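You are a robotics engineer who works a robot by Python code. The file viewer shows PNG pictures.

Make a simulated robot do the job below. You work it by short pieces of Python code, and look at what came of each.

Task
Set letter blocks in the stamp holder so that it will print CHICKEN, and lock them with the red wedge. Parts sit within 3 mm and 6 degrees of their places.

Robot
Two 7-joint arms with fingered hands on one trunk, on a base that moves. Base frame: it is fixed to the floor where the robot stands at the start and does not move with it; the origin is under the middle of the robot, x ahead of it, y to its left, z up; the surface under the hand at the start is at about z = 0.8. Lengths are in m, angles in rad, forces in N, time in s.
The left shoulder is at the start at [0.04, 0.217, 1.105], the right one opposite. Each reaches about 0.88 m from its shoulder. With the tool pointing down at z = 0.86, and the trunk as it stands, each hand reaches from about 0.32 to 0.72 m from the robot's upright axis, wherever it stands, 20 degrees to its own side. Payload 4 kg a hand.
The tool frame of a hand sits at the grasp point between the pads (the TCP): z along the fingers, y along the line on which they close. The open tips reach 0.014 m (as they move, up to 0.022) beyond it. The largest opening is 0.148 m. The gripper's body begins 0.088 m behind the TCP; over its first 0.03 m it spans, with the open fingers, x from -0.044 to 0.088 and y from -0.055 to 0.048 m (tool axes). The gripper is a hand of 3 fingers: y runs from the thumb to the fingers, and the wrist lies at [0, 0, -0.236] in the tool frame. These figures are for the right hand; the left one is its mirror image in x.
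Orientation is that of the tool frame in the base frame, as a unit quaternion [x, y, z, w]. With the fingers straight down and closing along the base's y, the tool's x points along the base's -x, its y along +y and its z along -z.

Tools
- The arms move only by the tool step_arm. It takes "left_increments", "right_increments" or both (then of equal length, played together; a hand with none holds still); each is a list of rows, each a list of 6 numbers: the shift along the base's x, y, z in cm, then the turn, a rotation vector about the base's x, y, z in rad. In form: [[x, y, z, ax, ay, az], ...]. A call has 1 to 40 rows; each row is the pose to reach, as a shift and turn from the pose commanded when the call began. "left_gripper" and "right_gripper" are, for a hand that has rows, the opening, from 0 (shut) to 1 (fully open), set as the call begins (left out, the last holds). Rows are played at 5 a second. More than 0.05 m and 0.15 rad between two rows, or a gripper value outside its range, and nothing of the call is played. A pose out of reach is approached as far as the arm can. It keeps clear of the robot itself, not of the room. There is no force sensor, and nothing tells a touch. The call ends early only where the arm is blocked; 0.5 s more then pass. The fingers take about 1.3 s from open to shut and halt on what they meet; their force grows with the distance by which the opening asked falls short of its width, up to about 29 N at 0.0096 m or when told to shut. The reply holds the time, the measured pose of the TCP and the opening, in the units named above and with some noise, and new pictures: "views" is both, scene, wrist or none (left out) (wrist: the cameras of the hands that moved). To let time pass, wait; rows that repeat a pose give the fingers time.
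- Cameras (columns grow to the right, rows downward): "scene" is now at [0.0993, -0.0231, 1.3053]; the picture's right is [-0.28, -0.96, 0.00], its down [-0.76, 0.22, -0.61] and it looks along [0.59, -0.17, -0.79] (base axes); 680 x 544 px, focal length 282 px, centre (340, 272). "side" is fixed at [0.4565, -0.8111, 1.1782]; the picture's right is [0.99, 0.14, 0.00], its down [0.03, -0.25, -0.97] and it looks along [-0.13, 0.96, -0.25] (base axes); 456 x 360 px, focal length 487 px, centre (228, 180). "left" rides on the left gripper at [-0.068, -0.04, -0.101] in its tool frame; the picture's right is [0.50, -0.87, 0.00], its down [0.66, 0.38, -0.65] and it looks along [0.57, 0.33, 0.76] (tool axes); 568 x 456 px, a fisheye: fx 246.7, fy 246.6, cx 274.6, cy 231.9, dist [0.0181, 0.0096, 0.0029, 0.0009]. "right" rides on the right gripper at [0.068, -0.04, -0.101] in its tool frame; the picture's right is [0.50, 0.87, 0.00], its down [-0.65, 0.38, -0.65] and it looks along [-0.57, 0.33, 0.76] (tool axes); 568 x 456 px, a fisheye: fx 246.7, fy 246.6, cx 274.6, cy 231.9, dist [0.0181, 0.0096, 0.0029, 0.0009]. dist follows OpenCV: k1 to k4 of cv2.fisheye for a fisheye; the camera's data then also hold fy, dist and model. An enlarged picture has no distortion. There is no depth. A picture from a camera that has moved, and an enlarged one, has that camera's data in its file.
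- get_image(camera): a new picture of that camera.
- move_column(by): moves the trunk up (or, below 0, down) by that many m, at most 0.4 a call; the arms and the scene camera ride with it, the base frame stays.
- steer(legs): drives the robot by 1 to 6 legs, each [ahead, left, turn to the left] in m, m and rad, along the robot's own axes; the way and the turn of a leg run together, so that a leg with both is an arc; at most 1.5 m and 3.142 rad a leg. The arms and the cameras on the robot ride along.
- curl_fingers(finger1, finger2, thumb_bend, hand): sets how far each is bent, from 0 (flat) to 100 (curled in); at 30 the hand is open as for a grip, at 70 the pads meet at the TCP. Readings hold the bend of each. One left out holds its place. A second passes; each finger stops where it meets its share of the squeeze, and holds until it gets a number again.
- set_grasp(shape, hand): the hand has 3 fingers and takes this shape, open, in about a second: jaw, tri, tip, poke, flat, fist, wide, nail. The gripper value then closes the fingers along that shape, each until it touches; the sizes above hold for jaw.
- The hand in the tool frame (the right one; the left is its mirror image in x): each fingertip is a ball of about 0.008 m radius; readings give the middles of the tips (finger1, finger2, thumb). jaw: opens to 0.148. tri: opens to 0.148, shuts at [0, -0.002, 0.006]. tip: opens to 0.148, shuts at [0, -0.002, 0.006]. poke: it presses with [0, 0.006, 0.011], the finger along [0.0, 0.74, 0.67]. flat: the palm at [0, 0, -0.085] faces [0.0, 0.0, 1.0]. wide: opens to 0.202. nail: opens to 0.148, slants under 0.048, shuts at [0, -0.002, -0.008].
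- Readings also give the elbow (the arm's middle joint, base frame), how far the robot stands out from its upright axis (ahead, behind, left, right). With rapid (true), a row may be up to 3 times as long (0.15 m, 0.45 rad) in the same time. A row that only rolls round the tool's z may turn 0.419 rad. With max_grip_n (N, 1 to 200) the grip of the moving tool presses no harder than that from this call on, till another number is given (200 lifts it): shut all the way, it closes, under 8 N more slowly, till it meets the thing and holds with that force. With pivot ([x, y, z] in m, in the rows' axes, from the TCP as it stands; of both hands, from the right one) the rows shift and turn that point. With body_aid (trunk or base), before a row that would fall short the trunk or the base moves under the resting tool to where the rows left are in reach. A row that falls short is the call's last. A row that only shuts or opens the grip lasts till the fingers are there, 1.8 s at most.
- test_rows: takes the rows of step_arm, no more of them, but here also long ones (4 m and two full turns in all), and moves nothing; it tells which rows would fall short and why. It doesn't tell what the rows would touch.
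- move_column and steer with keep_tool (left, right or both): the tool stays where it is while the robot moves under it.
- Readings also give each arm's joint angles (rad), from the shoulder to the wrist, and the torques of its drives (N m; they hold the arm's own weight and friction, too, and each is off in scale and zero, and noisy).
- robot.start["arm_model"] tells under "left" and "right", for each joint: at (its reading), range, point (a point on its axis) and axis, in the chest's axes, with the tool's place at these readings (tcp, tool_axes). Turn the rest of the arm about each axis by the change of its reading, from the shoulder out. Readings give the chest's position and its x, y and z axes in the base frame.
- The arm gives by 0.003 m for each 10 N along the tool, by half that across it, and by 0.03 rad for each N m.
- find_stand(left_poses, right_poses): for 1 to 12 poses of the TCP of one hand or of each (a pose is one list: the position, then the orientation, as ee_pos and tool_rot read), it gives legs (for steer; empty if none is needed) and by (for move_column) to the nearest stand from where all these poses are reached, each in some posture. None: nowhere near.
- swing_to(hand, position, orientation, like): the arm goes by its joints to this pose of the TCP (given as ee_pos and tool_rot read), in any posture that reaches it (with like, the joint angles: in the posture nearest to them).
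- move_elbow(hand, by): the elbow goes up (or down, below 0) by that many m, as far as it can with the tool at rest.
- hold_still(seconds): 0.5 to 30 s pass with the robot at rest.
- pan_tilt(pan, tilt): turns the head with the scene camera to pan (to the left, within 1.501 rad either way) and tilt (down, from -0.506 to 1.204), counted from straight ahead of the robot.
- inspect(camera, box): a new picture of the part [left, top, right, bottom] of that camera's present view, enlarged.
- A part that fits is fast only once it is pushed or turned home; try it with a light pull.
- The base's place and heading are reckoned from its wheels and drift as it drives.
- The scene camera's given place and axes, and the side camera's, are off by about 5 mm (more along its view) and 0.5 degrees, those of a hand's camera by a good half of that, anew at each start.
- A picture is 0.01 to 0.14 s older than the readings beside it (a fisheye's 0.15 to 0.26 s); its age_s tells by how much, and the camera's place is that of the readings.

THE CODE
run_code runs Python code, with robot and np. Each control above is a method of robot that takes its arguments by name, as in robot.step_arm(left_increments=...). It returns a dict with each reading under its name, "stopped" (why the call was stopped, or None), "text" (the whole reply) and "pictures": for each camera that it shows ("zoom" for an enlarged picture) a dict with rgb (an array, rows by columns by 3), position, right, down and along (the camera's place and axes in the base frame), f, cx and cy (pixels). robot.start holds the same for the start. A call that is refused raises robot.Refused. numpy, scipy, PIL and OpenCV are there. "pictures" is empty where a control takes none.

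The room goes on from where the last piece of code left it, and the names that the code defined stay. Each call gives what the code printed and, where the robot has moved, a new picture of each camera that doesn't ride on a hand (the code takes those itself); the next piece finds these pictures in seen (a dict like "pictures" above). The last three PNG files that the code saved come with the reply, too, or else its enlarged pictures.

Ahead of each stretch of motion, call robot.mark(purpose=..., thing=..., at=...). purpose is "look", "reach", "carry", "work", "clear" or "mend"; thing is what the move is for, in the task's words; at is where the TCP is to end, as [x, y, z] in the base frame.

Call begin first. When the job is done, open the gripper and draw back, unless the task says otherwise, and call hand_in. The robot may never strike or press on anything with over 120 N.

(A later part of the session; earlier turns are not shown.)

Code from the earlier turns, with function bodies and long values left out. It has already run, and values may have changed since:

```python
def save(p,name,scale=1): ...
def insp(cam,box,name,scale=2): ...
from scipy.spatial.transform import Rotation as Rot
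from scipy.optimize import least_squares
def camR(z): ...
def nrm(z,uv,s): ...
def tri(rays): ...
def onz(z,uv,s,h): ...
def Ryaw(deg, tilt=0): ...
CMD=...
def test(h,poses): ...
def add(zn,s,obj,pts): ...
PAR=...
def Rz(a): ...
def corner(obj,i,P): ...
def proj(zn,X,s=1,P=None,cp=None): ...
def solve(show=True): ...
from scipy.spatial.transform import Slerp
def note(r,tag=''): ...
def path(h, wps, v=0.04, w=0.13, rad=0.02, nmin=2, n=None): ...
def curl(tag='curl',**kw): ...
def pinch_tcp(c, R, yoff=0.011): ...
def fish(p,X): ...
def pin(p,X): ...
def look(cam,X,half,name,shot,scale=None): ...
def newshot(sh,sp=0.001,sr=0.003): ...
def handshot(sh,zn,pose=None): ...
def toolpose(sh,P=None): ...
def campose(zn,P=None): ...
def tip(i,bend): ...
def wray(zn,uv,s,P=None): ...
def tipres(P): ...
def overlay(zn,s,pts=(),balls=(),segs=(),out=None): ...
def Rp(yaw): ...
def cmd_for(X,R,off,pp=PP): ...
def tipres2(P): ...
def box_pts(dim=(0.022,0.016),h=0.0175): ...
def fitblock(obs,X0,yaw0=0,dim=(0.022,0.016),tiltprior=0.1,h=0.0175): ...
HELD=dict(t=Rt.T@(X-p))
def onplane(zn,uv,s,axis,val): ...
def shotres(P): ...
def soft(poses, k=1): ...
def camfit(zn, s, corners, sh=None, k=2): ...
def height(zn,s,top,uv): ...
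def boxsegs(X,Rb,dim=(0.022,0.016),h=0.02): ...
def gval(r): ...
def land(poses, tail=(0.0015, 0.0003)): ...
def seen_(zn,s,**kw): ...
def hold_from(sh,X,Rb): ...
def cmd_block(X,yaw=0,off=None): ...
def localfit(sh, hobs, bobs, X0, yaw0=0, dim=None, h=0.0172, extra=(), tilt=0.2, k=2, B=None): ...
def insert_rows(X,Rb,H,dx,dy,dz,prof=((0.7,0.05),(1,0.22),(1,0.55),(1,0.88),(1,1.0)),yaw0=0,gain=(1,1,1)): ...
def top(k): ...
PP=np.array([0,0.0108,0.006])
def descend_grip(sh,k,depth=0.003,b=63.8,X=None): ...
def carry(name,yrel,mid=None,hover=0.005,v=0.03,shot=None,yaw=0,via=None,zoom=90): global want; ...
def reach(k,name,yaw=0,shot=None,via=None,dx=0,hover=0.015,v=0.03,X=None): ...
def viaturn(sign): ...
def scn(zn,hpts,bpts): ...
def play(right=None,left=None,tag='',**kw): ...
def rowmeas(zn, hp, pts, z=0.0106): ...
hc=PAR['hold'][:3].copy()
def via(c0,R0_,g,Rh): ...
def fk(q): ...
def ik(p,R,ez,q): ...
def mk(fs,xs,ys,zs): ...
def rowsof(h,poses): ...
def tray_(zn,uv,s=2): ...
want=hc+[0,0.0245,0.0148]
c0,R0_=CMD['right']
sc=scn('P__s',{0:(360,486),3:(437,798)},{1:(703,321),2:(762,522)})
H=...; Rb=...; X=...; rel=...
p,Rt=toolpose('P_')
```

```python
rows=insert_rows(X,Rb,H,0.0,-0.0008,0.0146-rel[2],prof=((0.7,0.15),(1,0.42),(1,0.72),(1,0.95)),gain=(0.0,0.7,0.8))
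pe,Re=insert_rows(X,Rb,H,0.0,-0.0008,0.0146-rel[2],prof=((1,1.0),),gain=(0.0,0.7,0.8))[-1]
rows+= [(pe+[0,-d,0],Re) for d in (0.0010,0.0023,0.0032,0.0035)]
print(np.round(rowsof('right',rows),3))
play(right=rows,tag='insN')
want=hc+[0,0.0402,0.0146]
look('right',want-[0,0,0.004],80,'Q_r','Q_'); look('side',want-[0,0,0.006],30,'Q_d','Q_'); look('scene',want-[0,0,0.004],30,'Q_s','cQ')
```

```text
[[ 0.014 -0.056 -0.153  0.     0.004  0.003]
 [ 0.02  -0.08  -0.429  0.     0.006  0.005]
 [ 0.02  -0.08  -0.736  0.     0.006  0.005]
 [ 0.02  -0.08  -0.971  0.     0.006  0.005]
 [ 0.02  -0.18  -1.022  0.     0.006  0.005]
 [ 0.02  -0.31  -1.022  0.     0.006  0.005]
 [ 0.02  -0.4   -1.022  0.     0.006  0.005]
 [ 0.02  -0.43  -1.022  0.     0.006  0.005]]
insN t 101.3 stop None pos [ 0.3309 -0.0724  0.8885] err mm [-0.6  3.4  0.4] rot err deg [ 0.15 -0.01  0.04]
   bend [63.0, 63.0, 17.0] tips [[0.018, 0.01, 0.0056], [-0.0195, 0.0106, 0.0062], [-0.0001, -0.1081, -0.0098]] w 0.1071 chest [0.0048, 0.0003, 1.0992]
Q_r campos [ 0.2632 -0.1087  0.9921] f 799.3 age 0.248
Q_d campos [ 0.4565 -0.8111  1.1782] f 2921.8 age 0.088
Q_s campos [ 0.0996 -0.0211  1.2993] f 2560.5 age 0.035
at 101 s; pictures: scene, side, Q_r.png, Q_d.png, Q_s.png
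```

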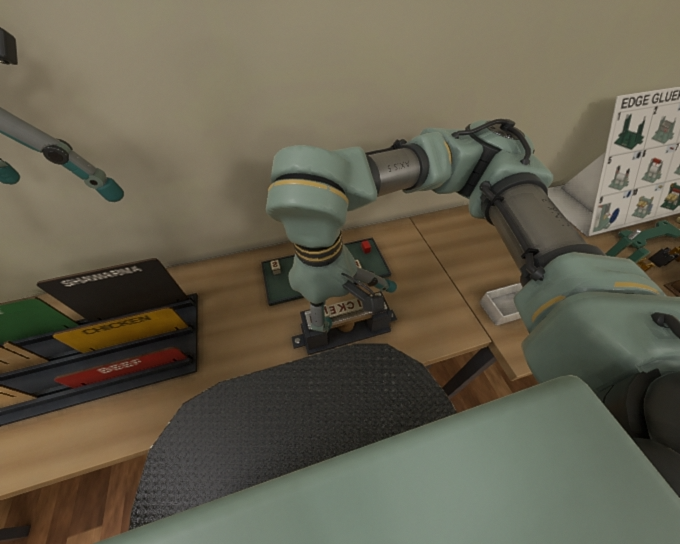

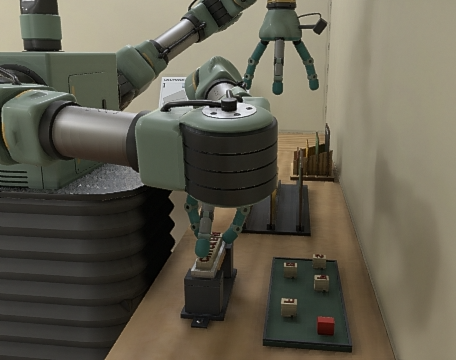

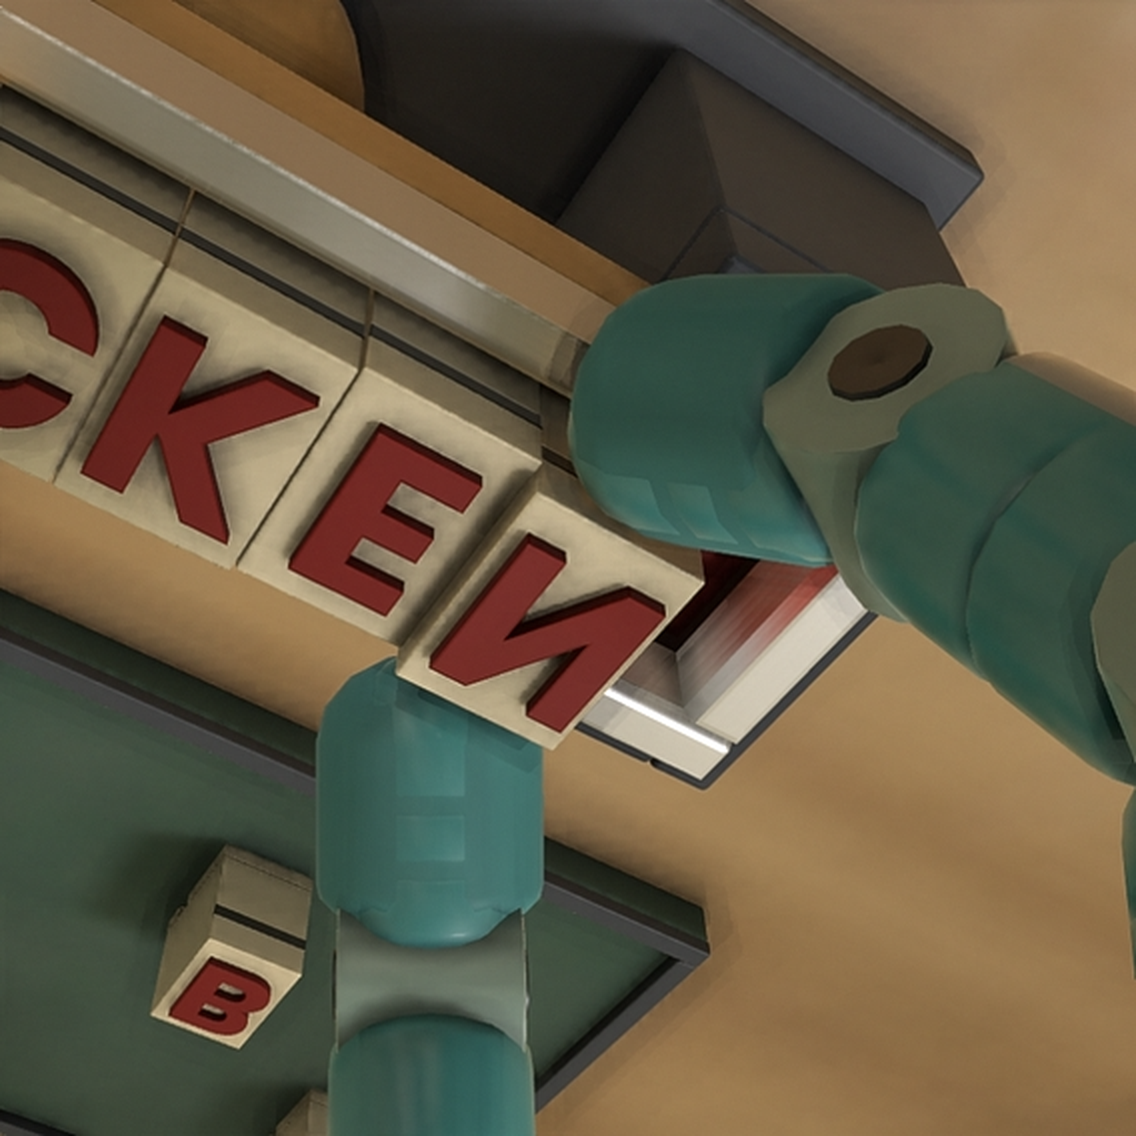

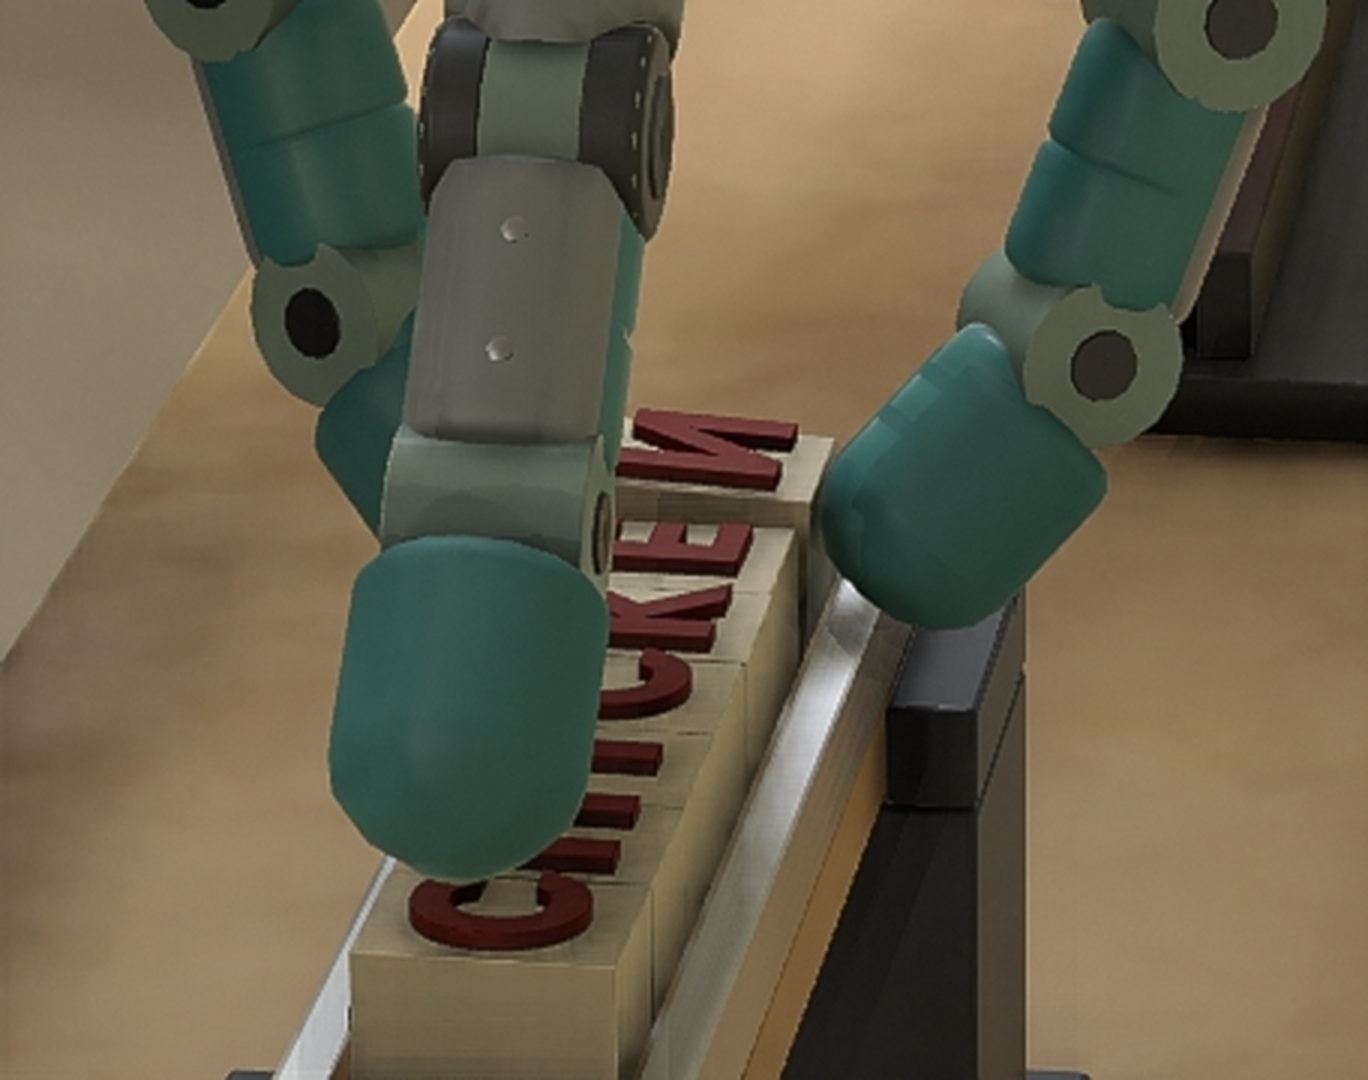

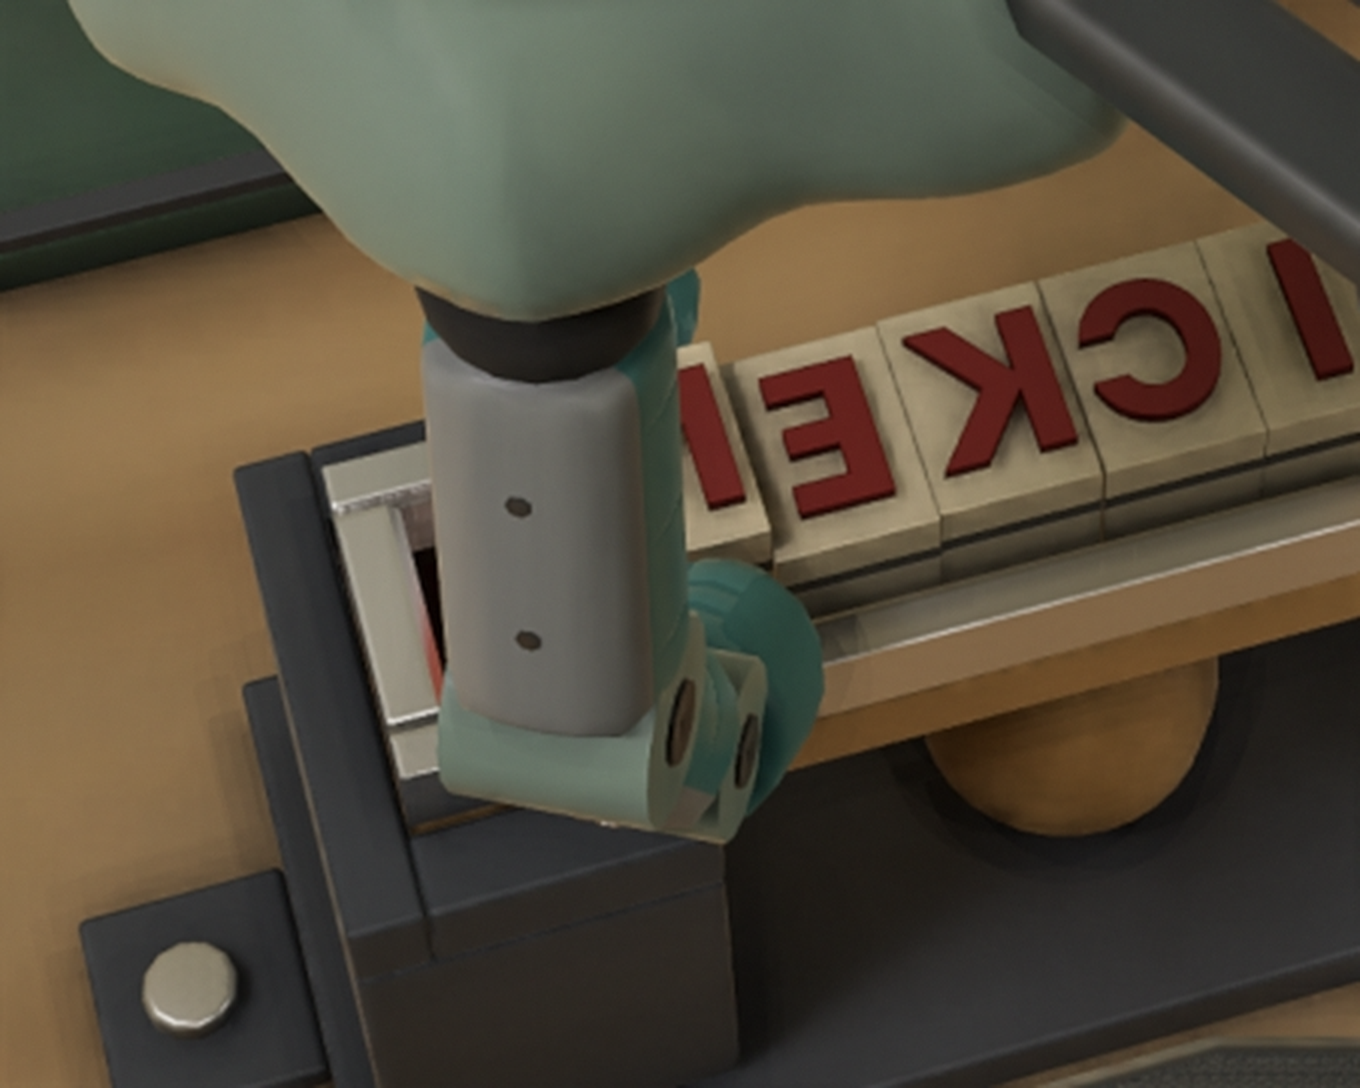

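```python
robot.mark(purpose='clear',thing='letter block N',at=list(map(float,CMD['right'][0])))
curl(finger1=61.2,finger2=61.2)
look('right',want-[0,0,0.004],80,'R_r','R_'); look('side',want-[0,0,0.006],30,'R_d','R_'); look('scene',want-[0,0,0.004],30,'R_s','cR')
```

```text
curl t 102.2 stop None pos [ 0.3306 -0.0723  0.8882] err mm [-0.9  3.5  0.1] rot err deg [ 0.15 -0.01  0.04]
   bend [61.0, 61.0, 17.0] tips [[0.0208, 0.0119, 0.0058], [-0.0215, 0.0125, 0.0057], [-0.0001, -0.1081, -0.0098]] w 0.1087 chest [0.0048, 0.0003, 1.0992]
R_r campos [ 0.263  -0.1086  0.9919] f 799.9 age 0.248
R_d campos [ 0.4565 -0.8111  1.1782] f 2921.8 age 0.055
R_s campos [ 0.0996 -0.0211  1.2993] f 2560.5 age 0.036
at 102 s; pictures: scene, side, R_r.png, R_d.png, R_s.png
```

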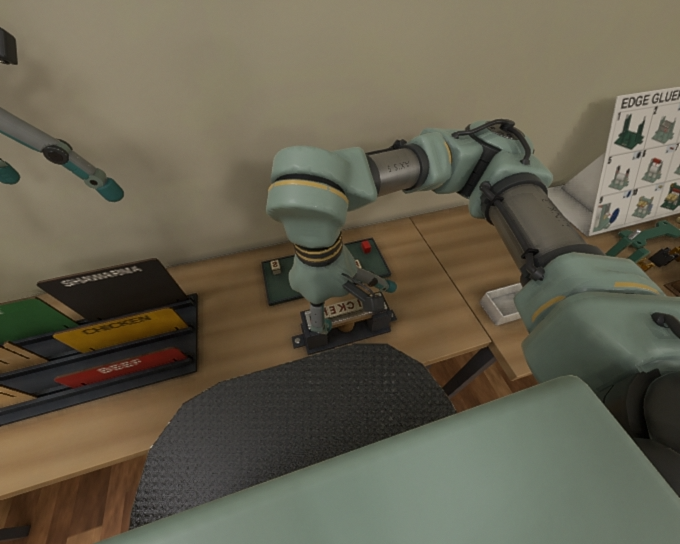

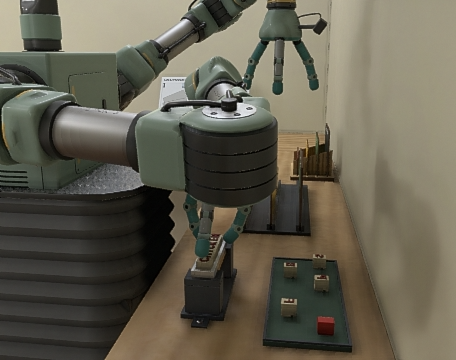

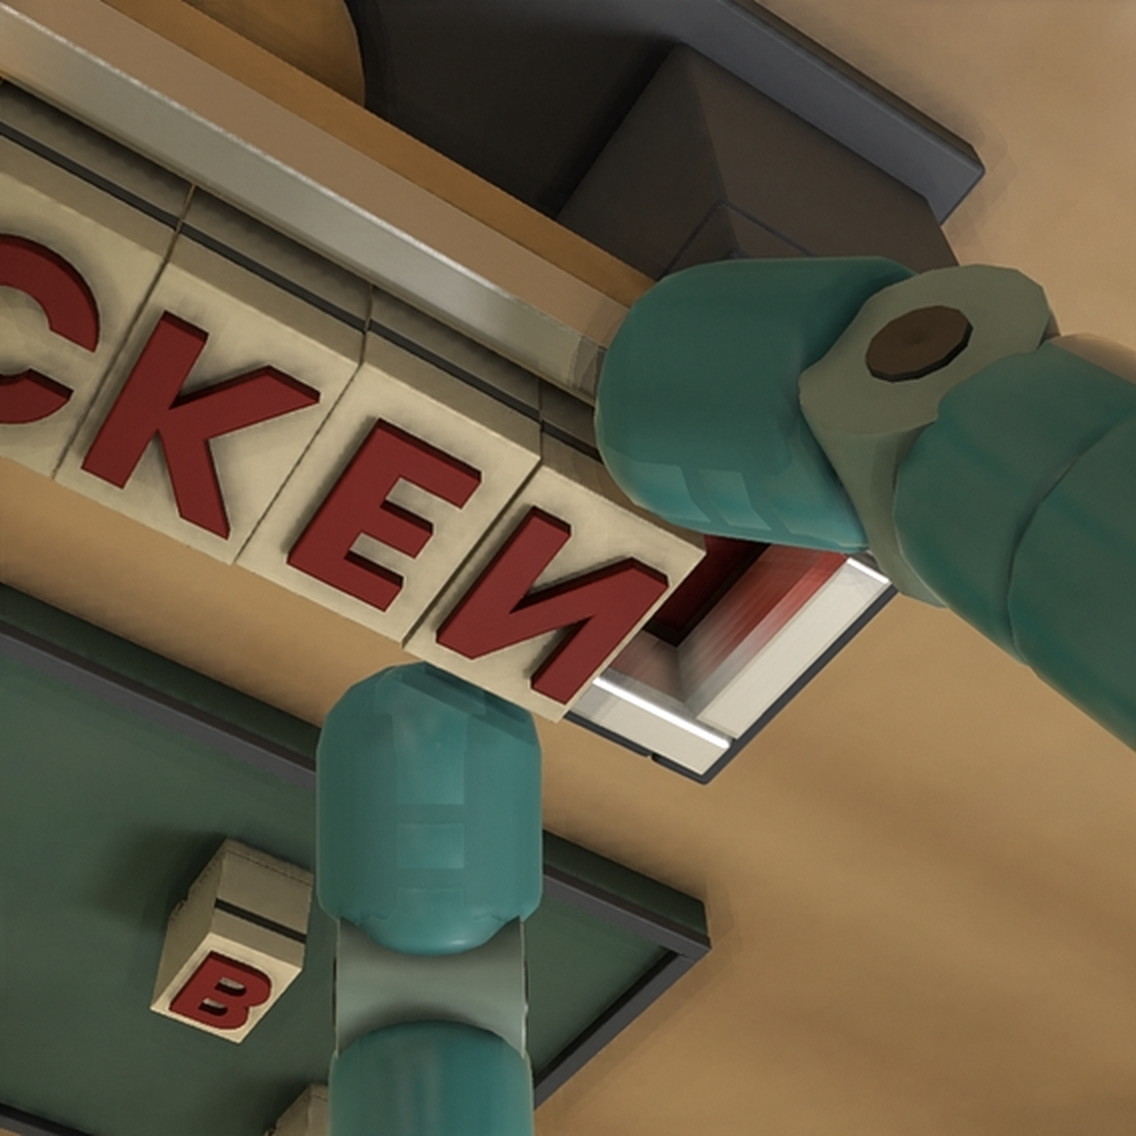

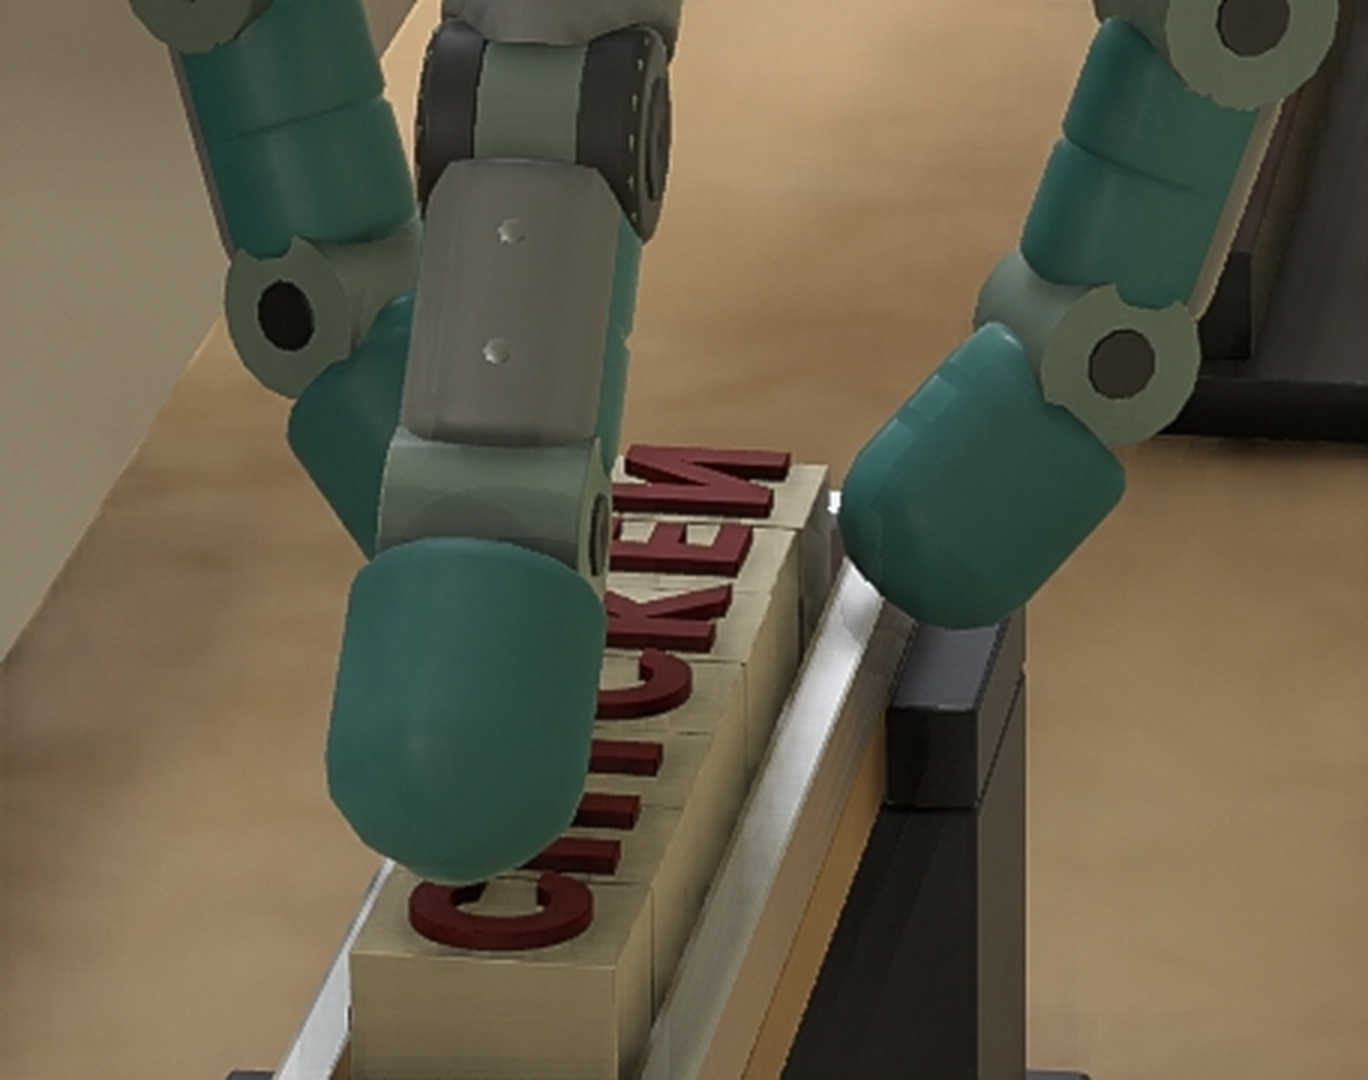

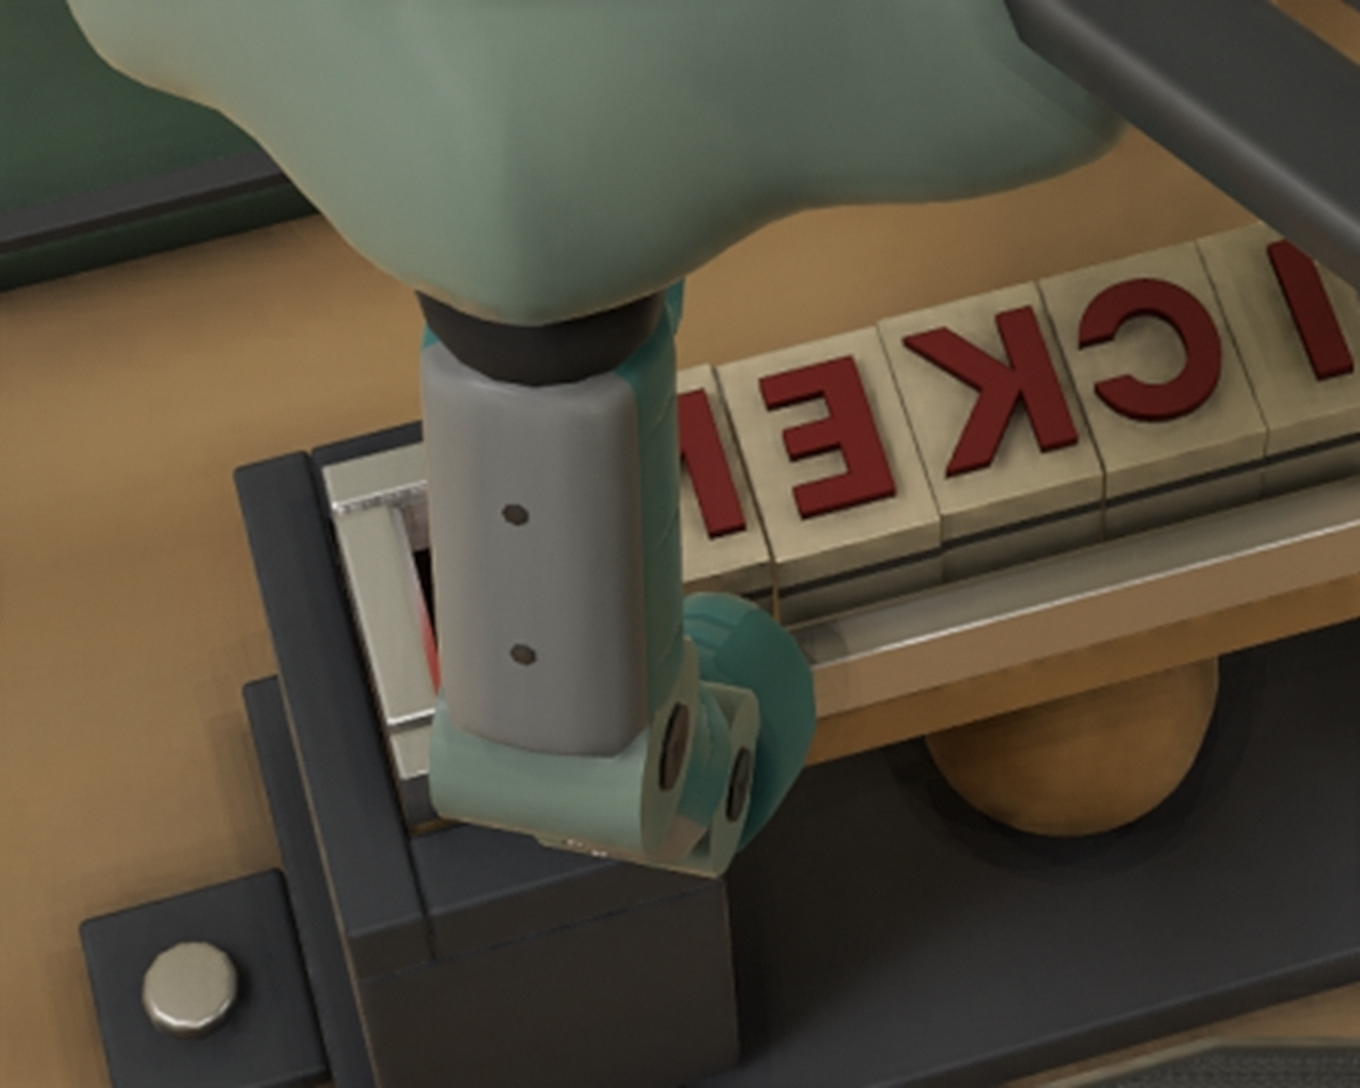

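```python
camfit('R_r',2,{('B',0):(241,1043),('B',1):(151,1008),('B',2):(211,933),('B',3):(302,968),('hold',0):(704,776)},k=1)
for n,uv in dict(NFL=(558,721),NFR=(405,647),NNR=(541,462),NNL=(705,550),EFL=(402,641),EFR=(236,562),KFR=(54,476)).items():
    print(n,(Rz(-H[3])@(onplane('R_r',uv,2,2,H[2]+0.0107)-H[:3])*1000).round(1))
for n,uv in dict(endIn=(699,721),endIn2=(846,564),endOut=(735,739),endOut2=(886,583),corner=(704,776)).items():
    print(n,(Rz(-H[3])@(onplane('R_r',uv,2,2,H[2])-H[:3])*1000).round(1))
W0=np.r_[PAR['W'][:2],0.819]
look('side',W0,14,'W_d','d0'); look('scene',W0,14,'W_s','cR')
look('right',H[:3]+[0,0.06,-0.003],30,'R2_r','R_')
```

```text
shot R_ [-0.0018  0.0018  0.0002  0.0008  0.0011 -0.0004] res [-1. -1.  0.  1. -1. -1.  0.  1.  1. -0.]
NFL [11.1 48.6 10.7]
NFR [11.1 32.9 10.7]
NNR [-10.8  32.6  10.7]
NNL [-10.8  48.5  10.7]
EFL [10.6 32.4 10.7]
EFR [10.7 16.5 10.7]
KFR [10.9  0.3 10.7]
endIn [11.5 65.6  0. ]
endIn2 [-10.6  65.4   0. ]
endOut [11.6 70.   0. ]
endOut2 [-10.9  69.8   0. ]
corner [17.2 70.4  0. ]
W_d campos [ 0.4565 -0.8111  1.1782] f 6261.0 age 0.055
W_s campos [ 0.0996 -0.0211  1.2993] f 4518.5 age 0.036
R2_r campos [ 0.263  -0.1086  0.9919] f 2118.9 age 0.248
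at 102 s; pictures: W_d.png, W_s.png, R2_r.png
```

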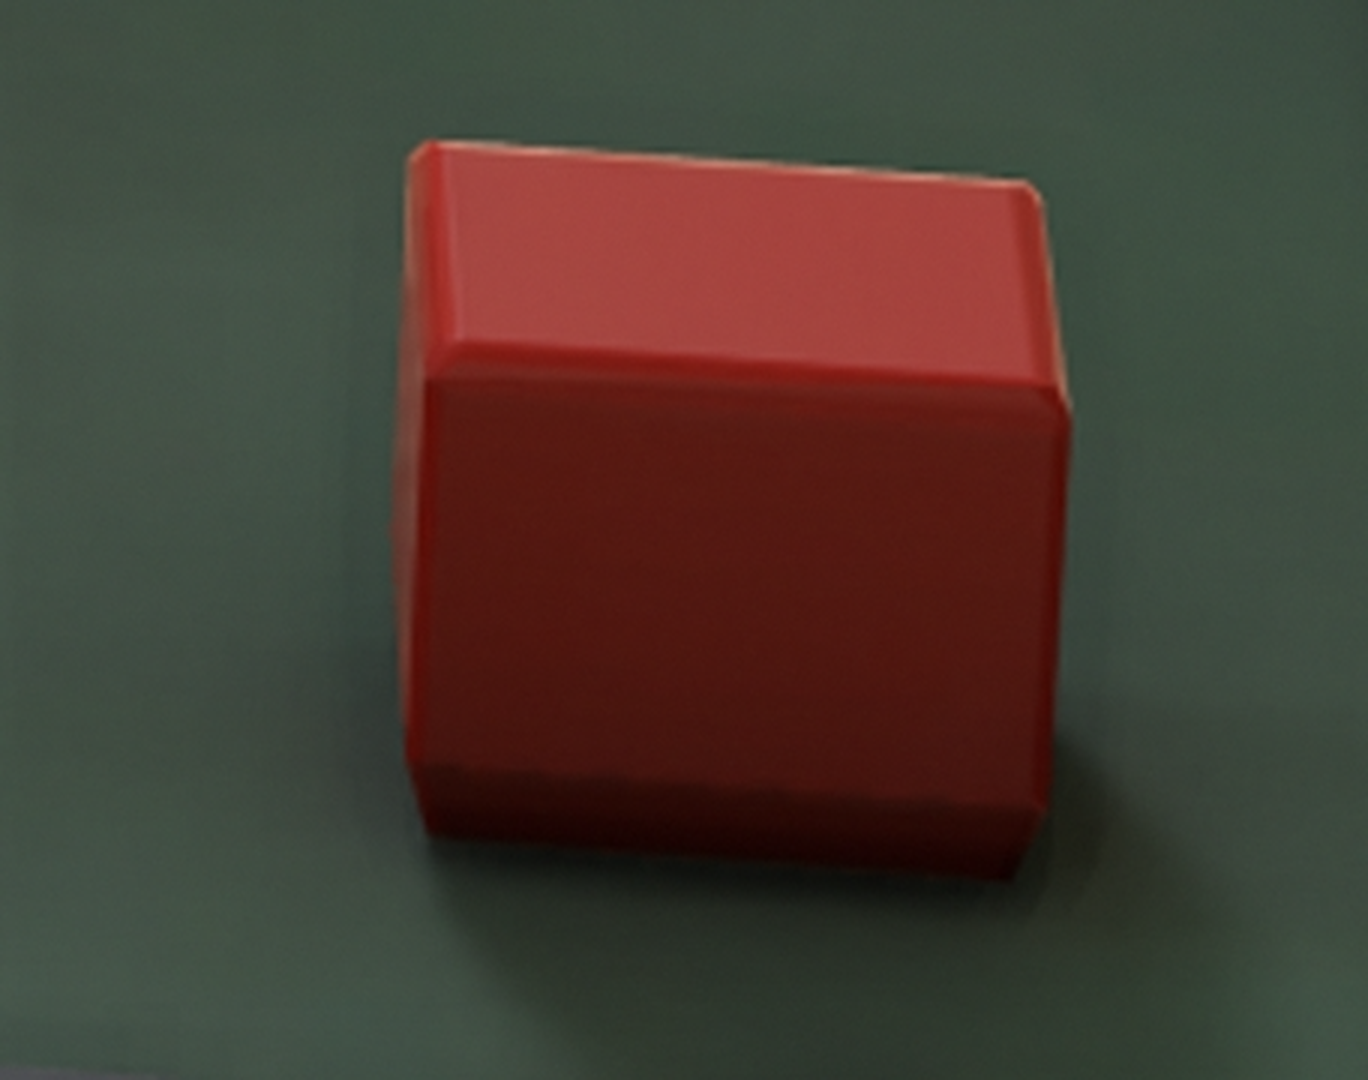

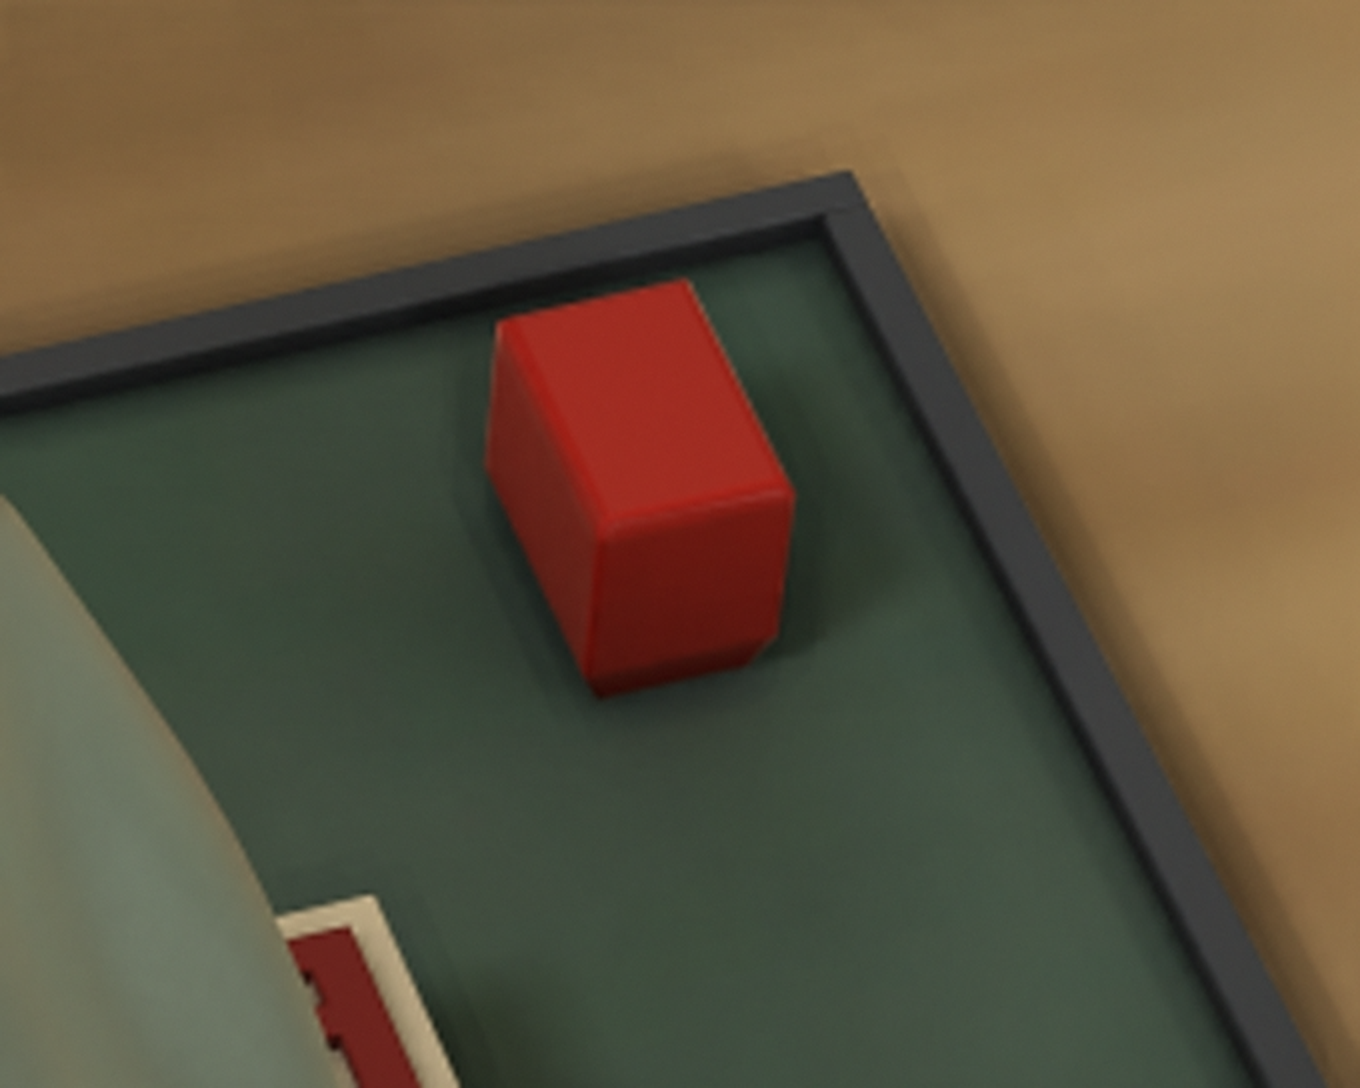

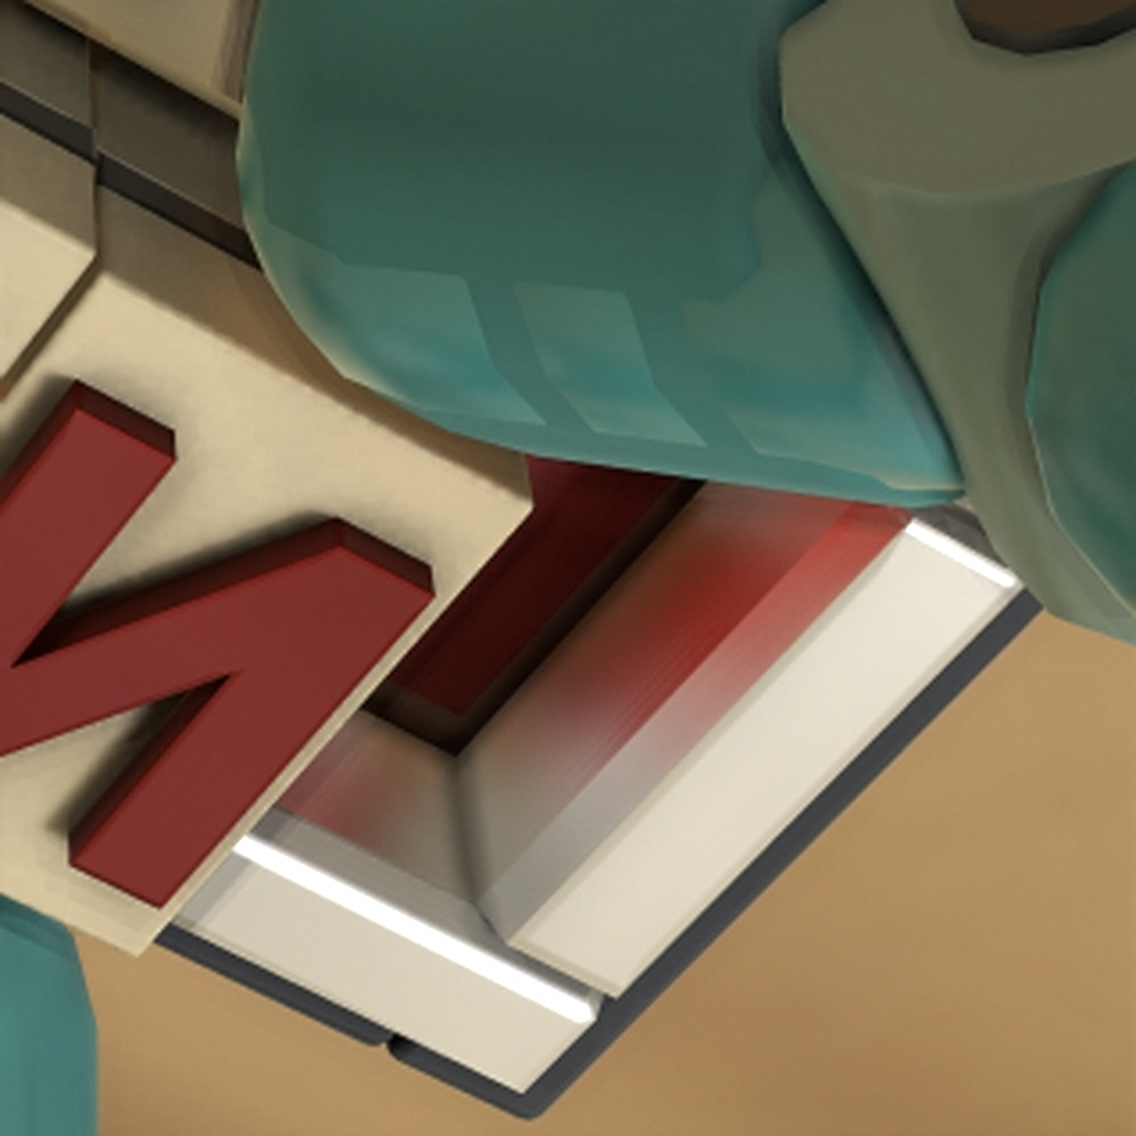

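```python
zf=PAR['top'][0]-0.020
def wpts(a,b,z): return np.array([[a,b,z],[a,-b,z],[-a,-b,z],[-a,b,z]])
obsW=[('W_d',3,'sh',2,(426,378)),('W_d',3,'sh',1,(1072,412)),('W_d',3,'sh',3,(408,160)),('W_d',3,'tp',2,(407,762)),('W_d',3,'tp',1,(1047,808)),('W_d',3,'bt',2,(428,836)),('W_d',3,'bt',1,(1012,882)),
('W_d',3,'top',2,(455,343)),('W_d',3,'top',1,(1045,382)),('W_d',3,'top',3,(435,141)),('W_d',3,'top',0,(1025,182)),
('W_s',2,'sh',3,(598,538)),('W_s',2,'sh',2,(795,495)),('W_s',2,'sh',0,(498,325)),('W_s',2,'tp',3,(584,672)),('W_s',2,'tp',2,(778,636)),('W_s',2,'tp',0,(487,466)),('W_s',2,'bt',3,(598,698)),('W_s',2,'bt',2,(746,666))]
def fW(x):
    cx,cy,yaw,a,b,zs,zt,a2,b2,ztop,ch,du,dv,b3=x
    S=dict(sh=wpts(a,b,zs),tp=wpts(a,b3,zt),bt=wpts(a2,b2,0),top=wpts(a-ch,b-ch,ztop)); o=[]
    for zn,s,kk,i,uv in obsW:
        P=np.r_[cx,cy,zf]+Rz(yaw)@S[kk][i]; e=proj(zn,P,s)-uv
        if zn=='W_s': e=e+[du,dv]
        o+=list(e/3)
    return np.r_[o,du/15,dv/15]
r=least_squares(fW,[*PAR['W'][:2],0,.011,.008,.018,.004,.01,.0065,.019,.0008,0,0,.008],x_scale=[.001]*11+[1,1,.001])
print(dict(zip('cx cy yaw a b zs zt a2 b2 ztop ch du dv b3'.split(),(r.x*1000).round(2)))); print((r.fun*3).round(0))
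print(PAR['W'],PAR['Wd'],zf)
for n,uv,z in (('floor corner',(456,756),-0.0095),('chamfer bottom',(478,900),None),('chamfer top',(510,945),0)):
    o,d=wray('R2_r',uv,2); q=o+d*(H[0]+0.0114-o[0])/d[0]; print(n,((q-H[:3])*1000).round(2))
```

```text
{'cx': np.float64(504.46), 'cy': np.float64(-209.88), 'yaw': np.float64(1.21), 'a': np.float64(10.91), 'b': np.float64(7.31), 'zs': np.float64(18.89), 'zt': np.float64(3.89), 'a2': np.float64(10.0), 'b2': np.float64(5.77), 'ztop': np.float64(19.87), 'ch': np.float64(0.77), 'du': np.float64(-17378.55), 'dv': np.float64(6461.21), 'b3': np.float64(7.36)}
[ 1. -2. -1.  8.  3. -5.  2. -1.  1. -0.  0.  1.  0. -2. -5. -3.  3. -1.  0.  2. -4.  1.  4. -1. -1. -2.  0. -1.  2.  6. -2. -2. -3. -0. -0.  1.  1. -1. -3.
  1.]
[ 0.5046 -0.2085 -0.0049] [0.0211 0.0144 0.8272] 0.8082388950166358
floor corner [ 11.4   63.82 -10.11]
chamfer bottom [11.4  63.99 -1.77]
chamfer top [11.4  65.25 -0.03]
at 102 s; pictures: none, as the robot has not moved
```

```python
XW=np.array([0.5046,-0.2088,0.8277]); Rg=Rp(0); g=cmd_for(XW+[-0.0001,0,-0.0038],Rg,np.array([-0.0017,0.0016,0.0003]),PP); c0,R0_=CMD['right']
wps=[(c0+[0,0,0.032],R0_),([0.425,0.45*c0[1]+0.55*g[1],0.905],Slerp([0,1],Rot.concatenate([R0_,Rg]))(0.6)),(g+[-0.002,0.001,0.040],Rg),(g+[0,0,0.012],Rg)]
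pr=path('right',wps,v=0.032,rad=0.02)
pr=pr[:-1]+[(g+[0,0,z],Rg) for z in (0.012,0.007,0.0028,0.0006,0.0)]
print(np.round([p for p,_ in pr],4))
t=robot.test_rows(right_increments=rowsof('right',pr))['text']; print(t)
if 'every row' in t:
    robot.mark(purpose='reach',thing='red wedge',at=list(map(float,g)))
    play(right=pr,tag='atW')
    look('right',XW,100,'S_r','S_'); look('side',XW,30,'S_d','S_'); look('scene',hc+[0,0.0,0.005],45,'S_s','cS')
```

```text
[[ 0.3315 -0.0758  0.8942]
 [ 0.3324 -0.0765  0.9113]
 [ 0.3479 -0.0898  0.9174]
 [ 0.3711 -0.1096  0.9137]
 [ 0.3943 -0.1294  0.9099]
 [ 0.4174 -0.1491  0.906 ]
 [ 0.4402 -0.1679  0.8983]
 [ 0.4628 -0.1863  0.8884]
 [ 0.4854 -0.2046  0.8784]
 [ 0.5031 -0.2189  0.8653]
 [ 0.5058 -0.2207  0.8483]
 [ 0.5062 -0.2209  0.8422]
 [ 0.5062 -0.2209  0.8372]
 [ 0.5062 -0.2209  0.833 ]
 [ 0.5062 -0.2209  0.8308]
 [ 0.5062 -0.2209  0.8302]]
every row is in reach
right fingertips at the last pose, as now bent (base frame): [[0.484, -0.208, 0.824], [0.526, -0.208, 0.824], [0.505, -0.328, 0.846]]
atW t 105.7 stop None pos [ 0.506  -0.2191  0.8304] err mm [-0.2  1.8  0.2] rot err deg [-0.21  0.22 -0.24]
   bend [61.0, 61.0, 17.0] tips [[0.0208, 0.0119, 0.0058], [-0.0216, 0.0129, 0.0059], [-0.0001, -0.1081, -0.0098]] w 0.109 chest [0.0042, 0.0006, 1.0981]
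S_r campos [ 0.4373 -0.2539  0.9339] f 611.0 age 0.25
S_d campos [ 0.4565 -0.8111  1.1782] f 2921.8 age 0.09
S_s campos [ 0.0999 -0.0219  1.2993] f 1707.0 age 0.038
at 106 s; pictures: scene, side, S_r.png, S_d.png, S_s.png
```

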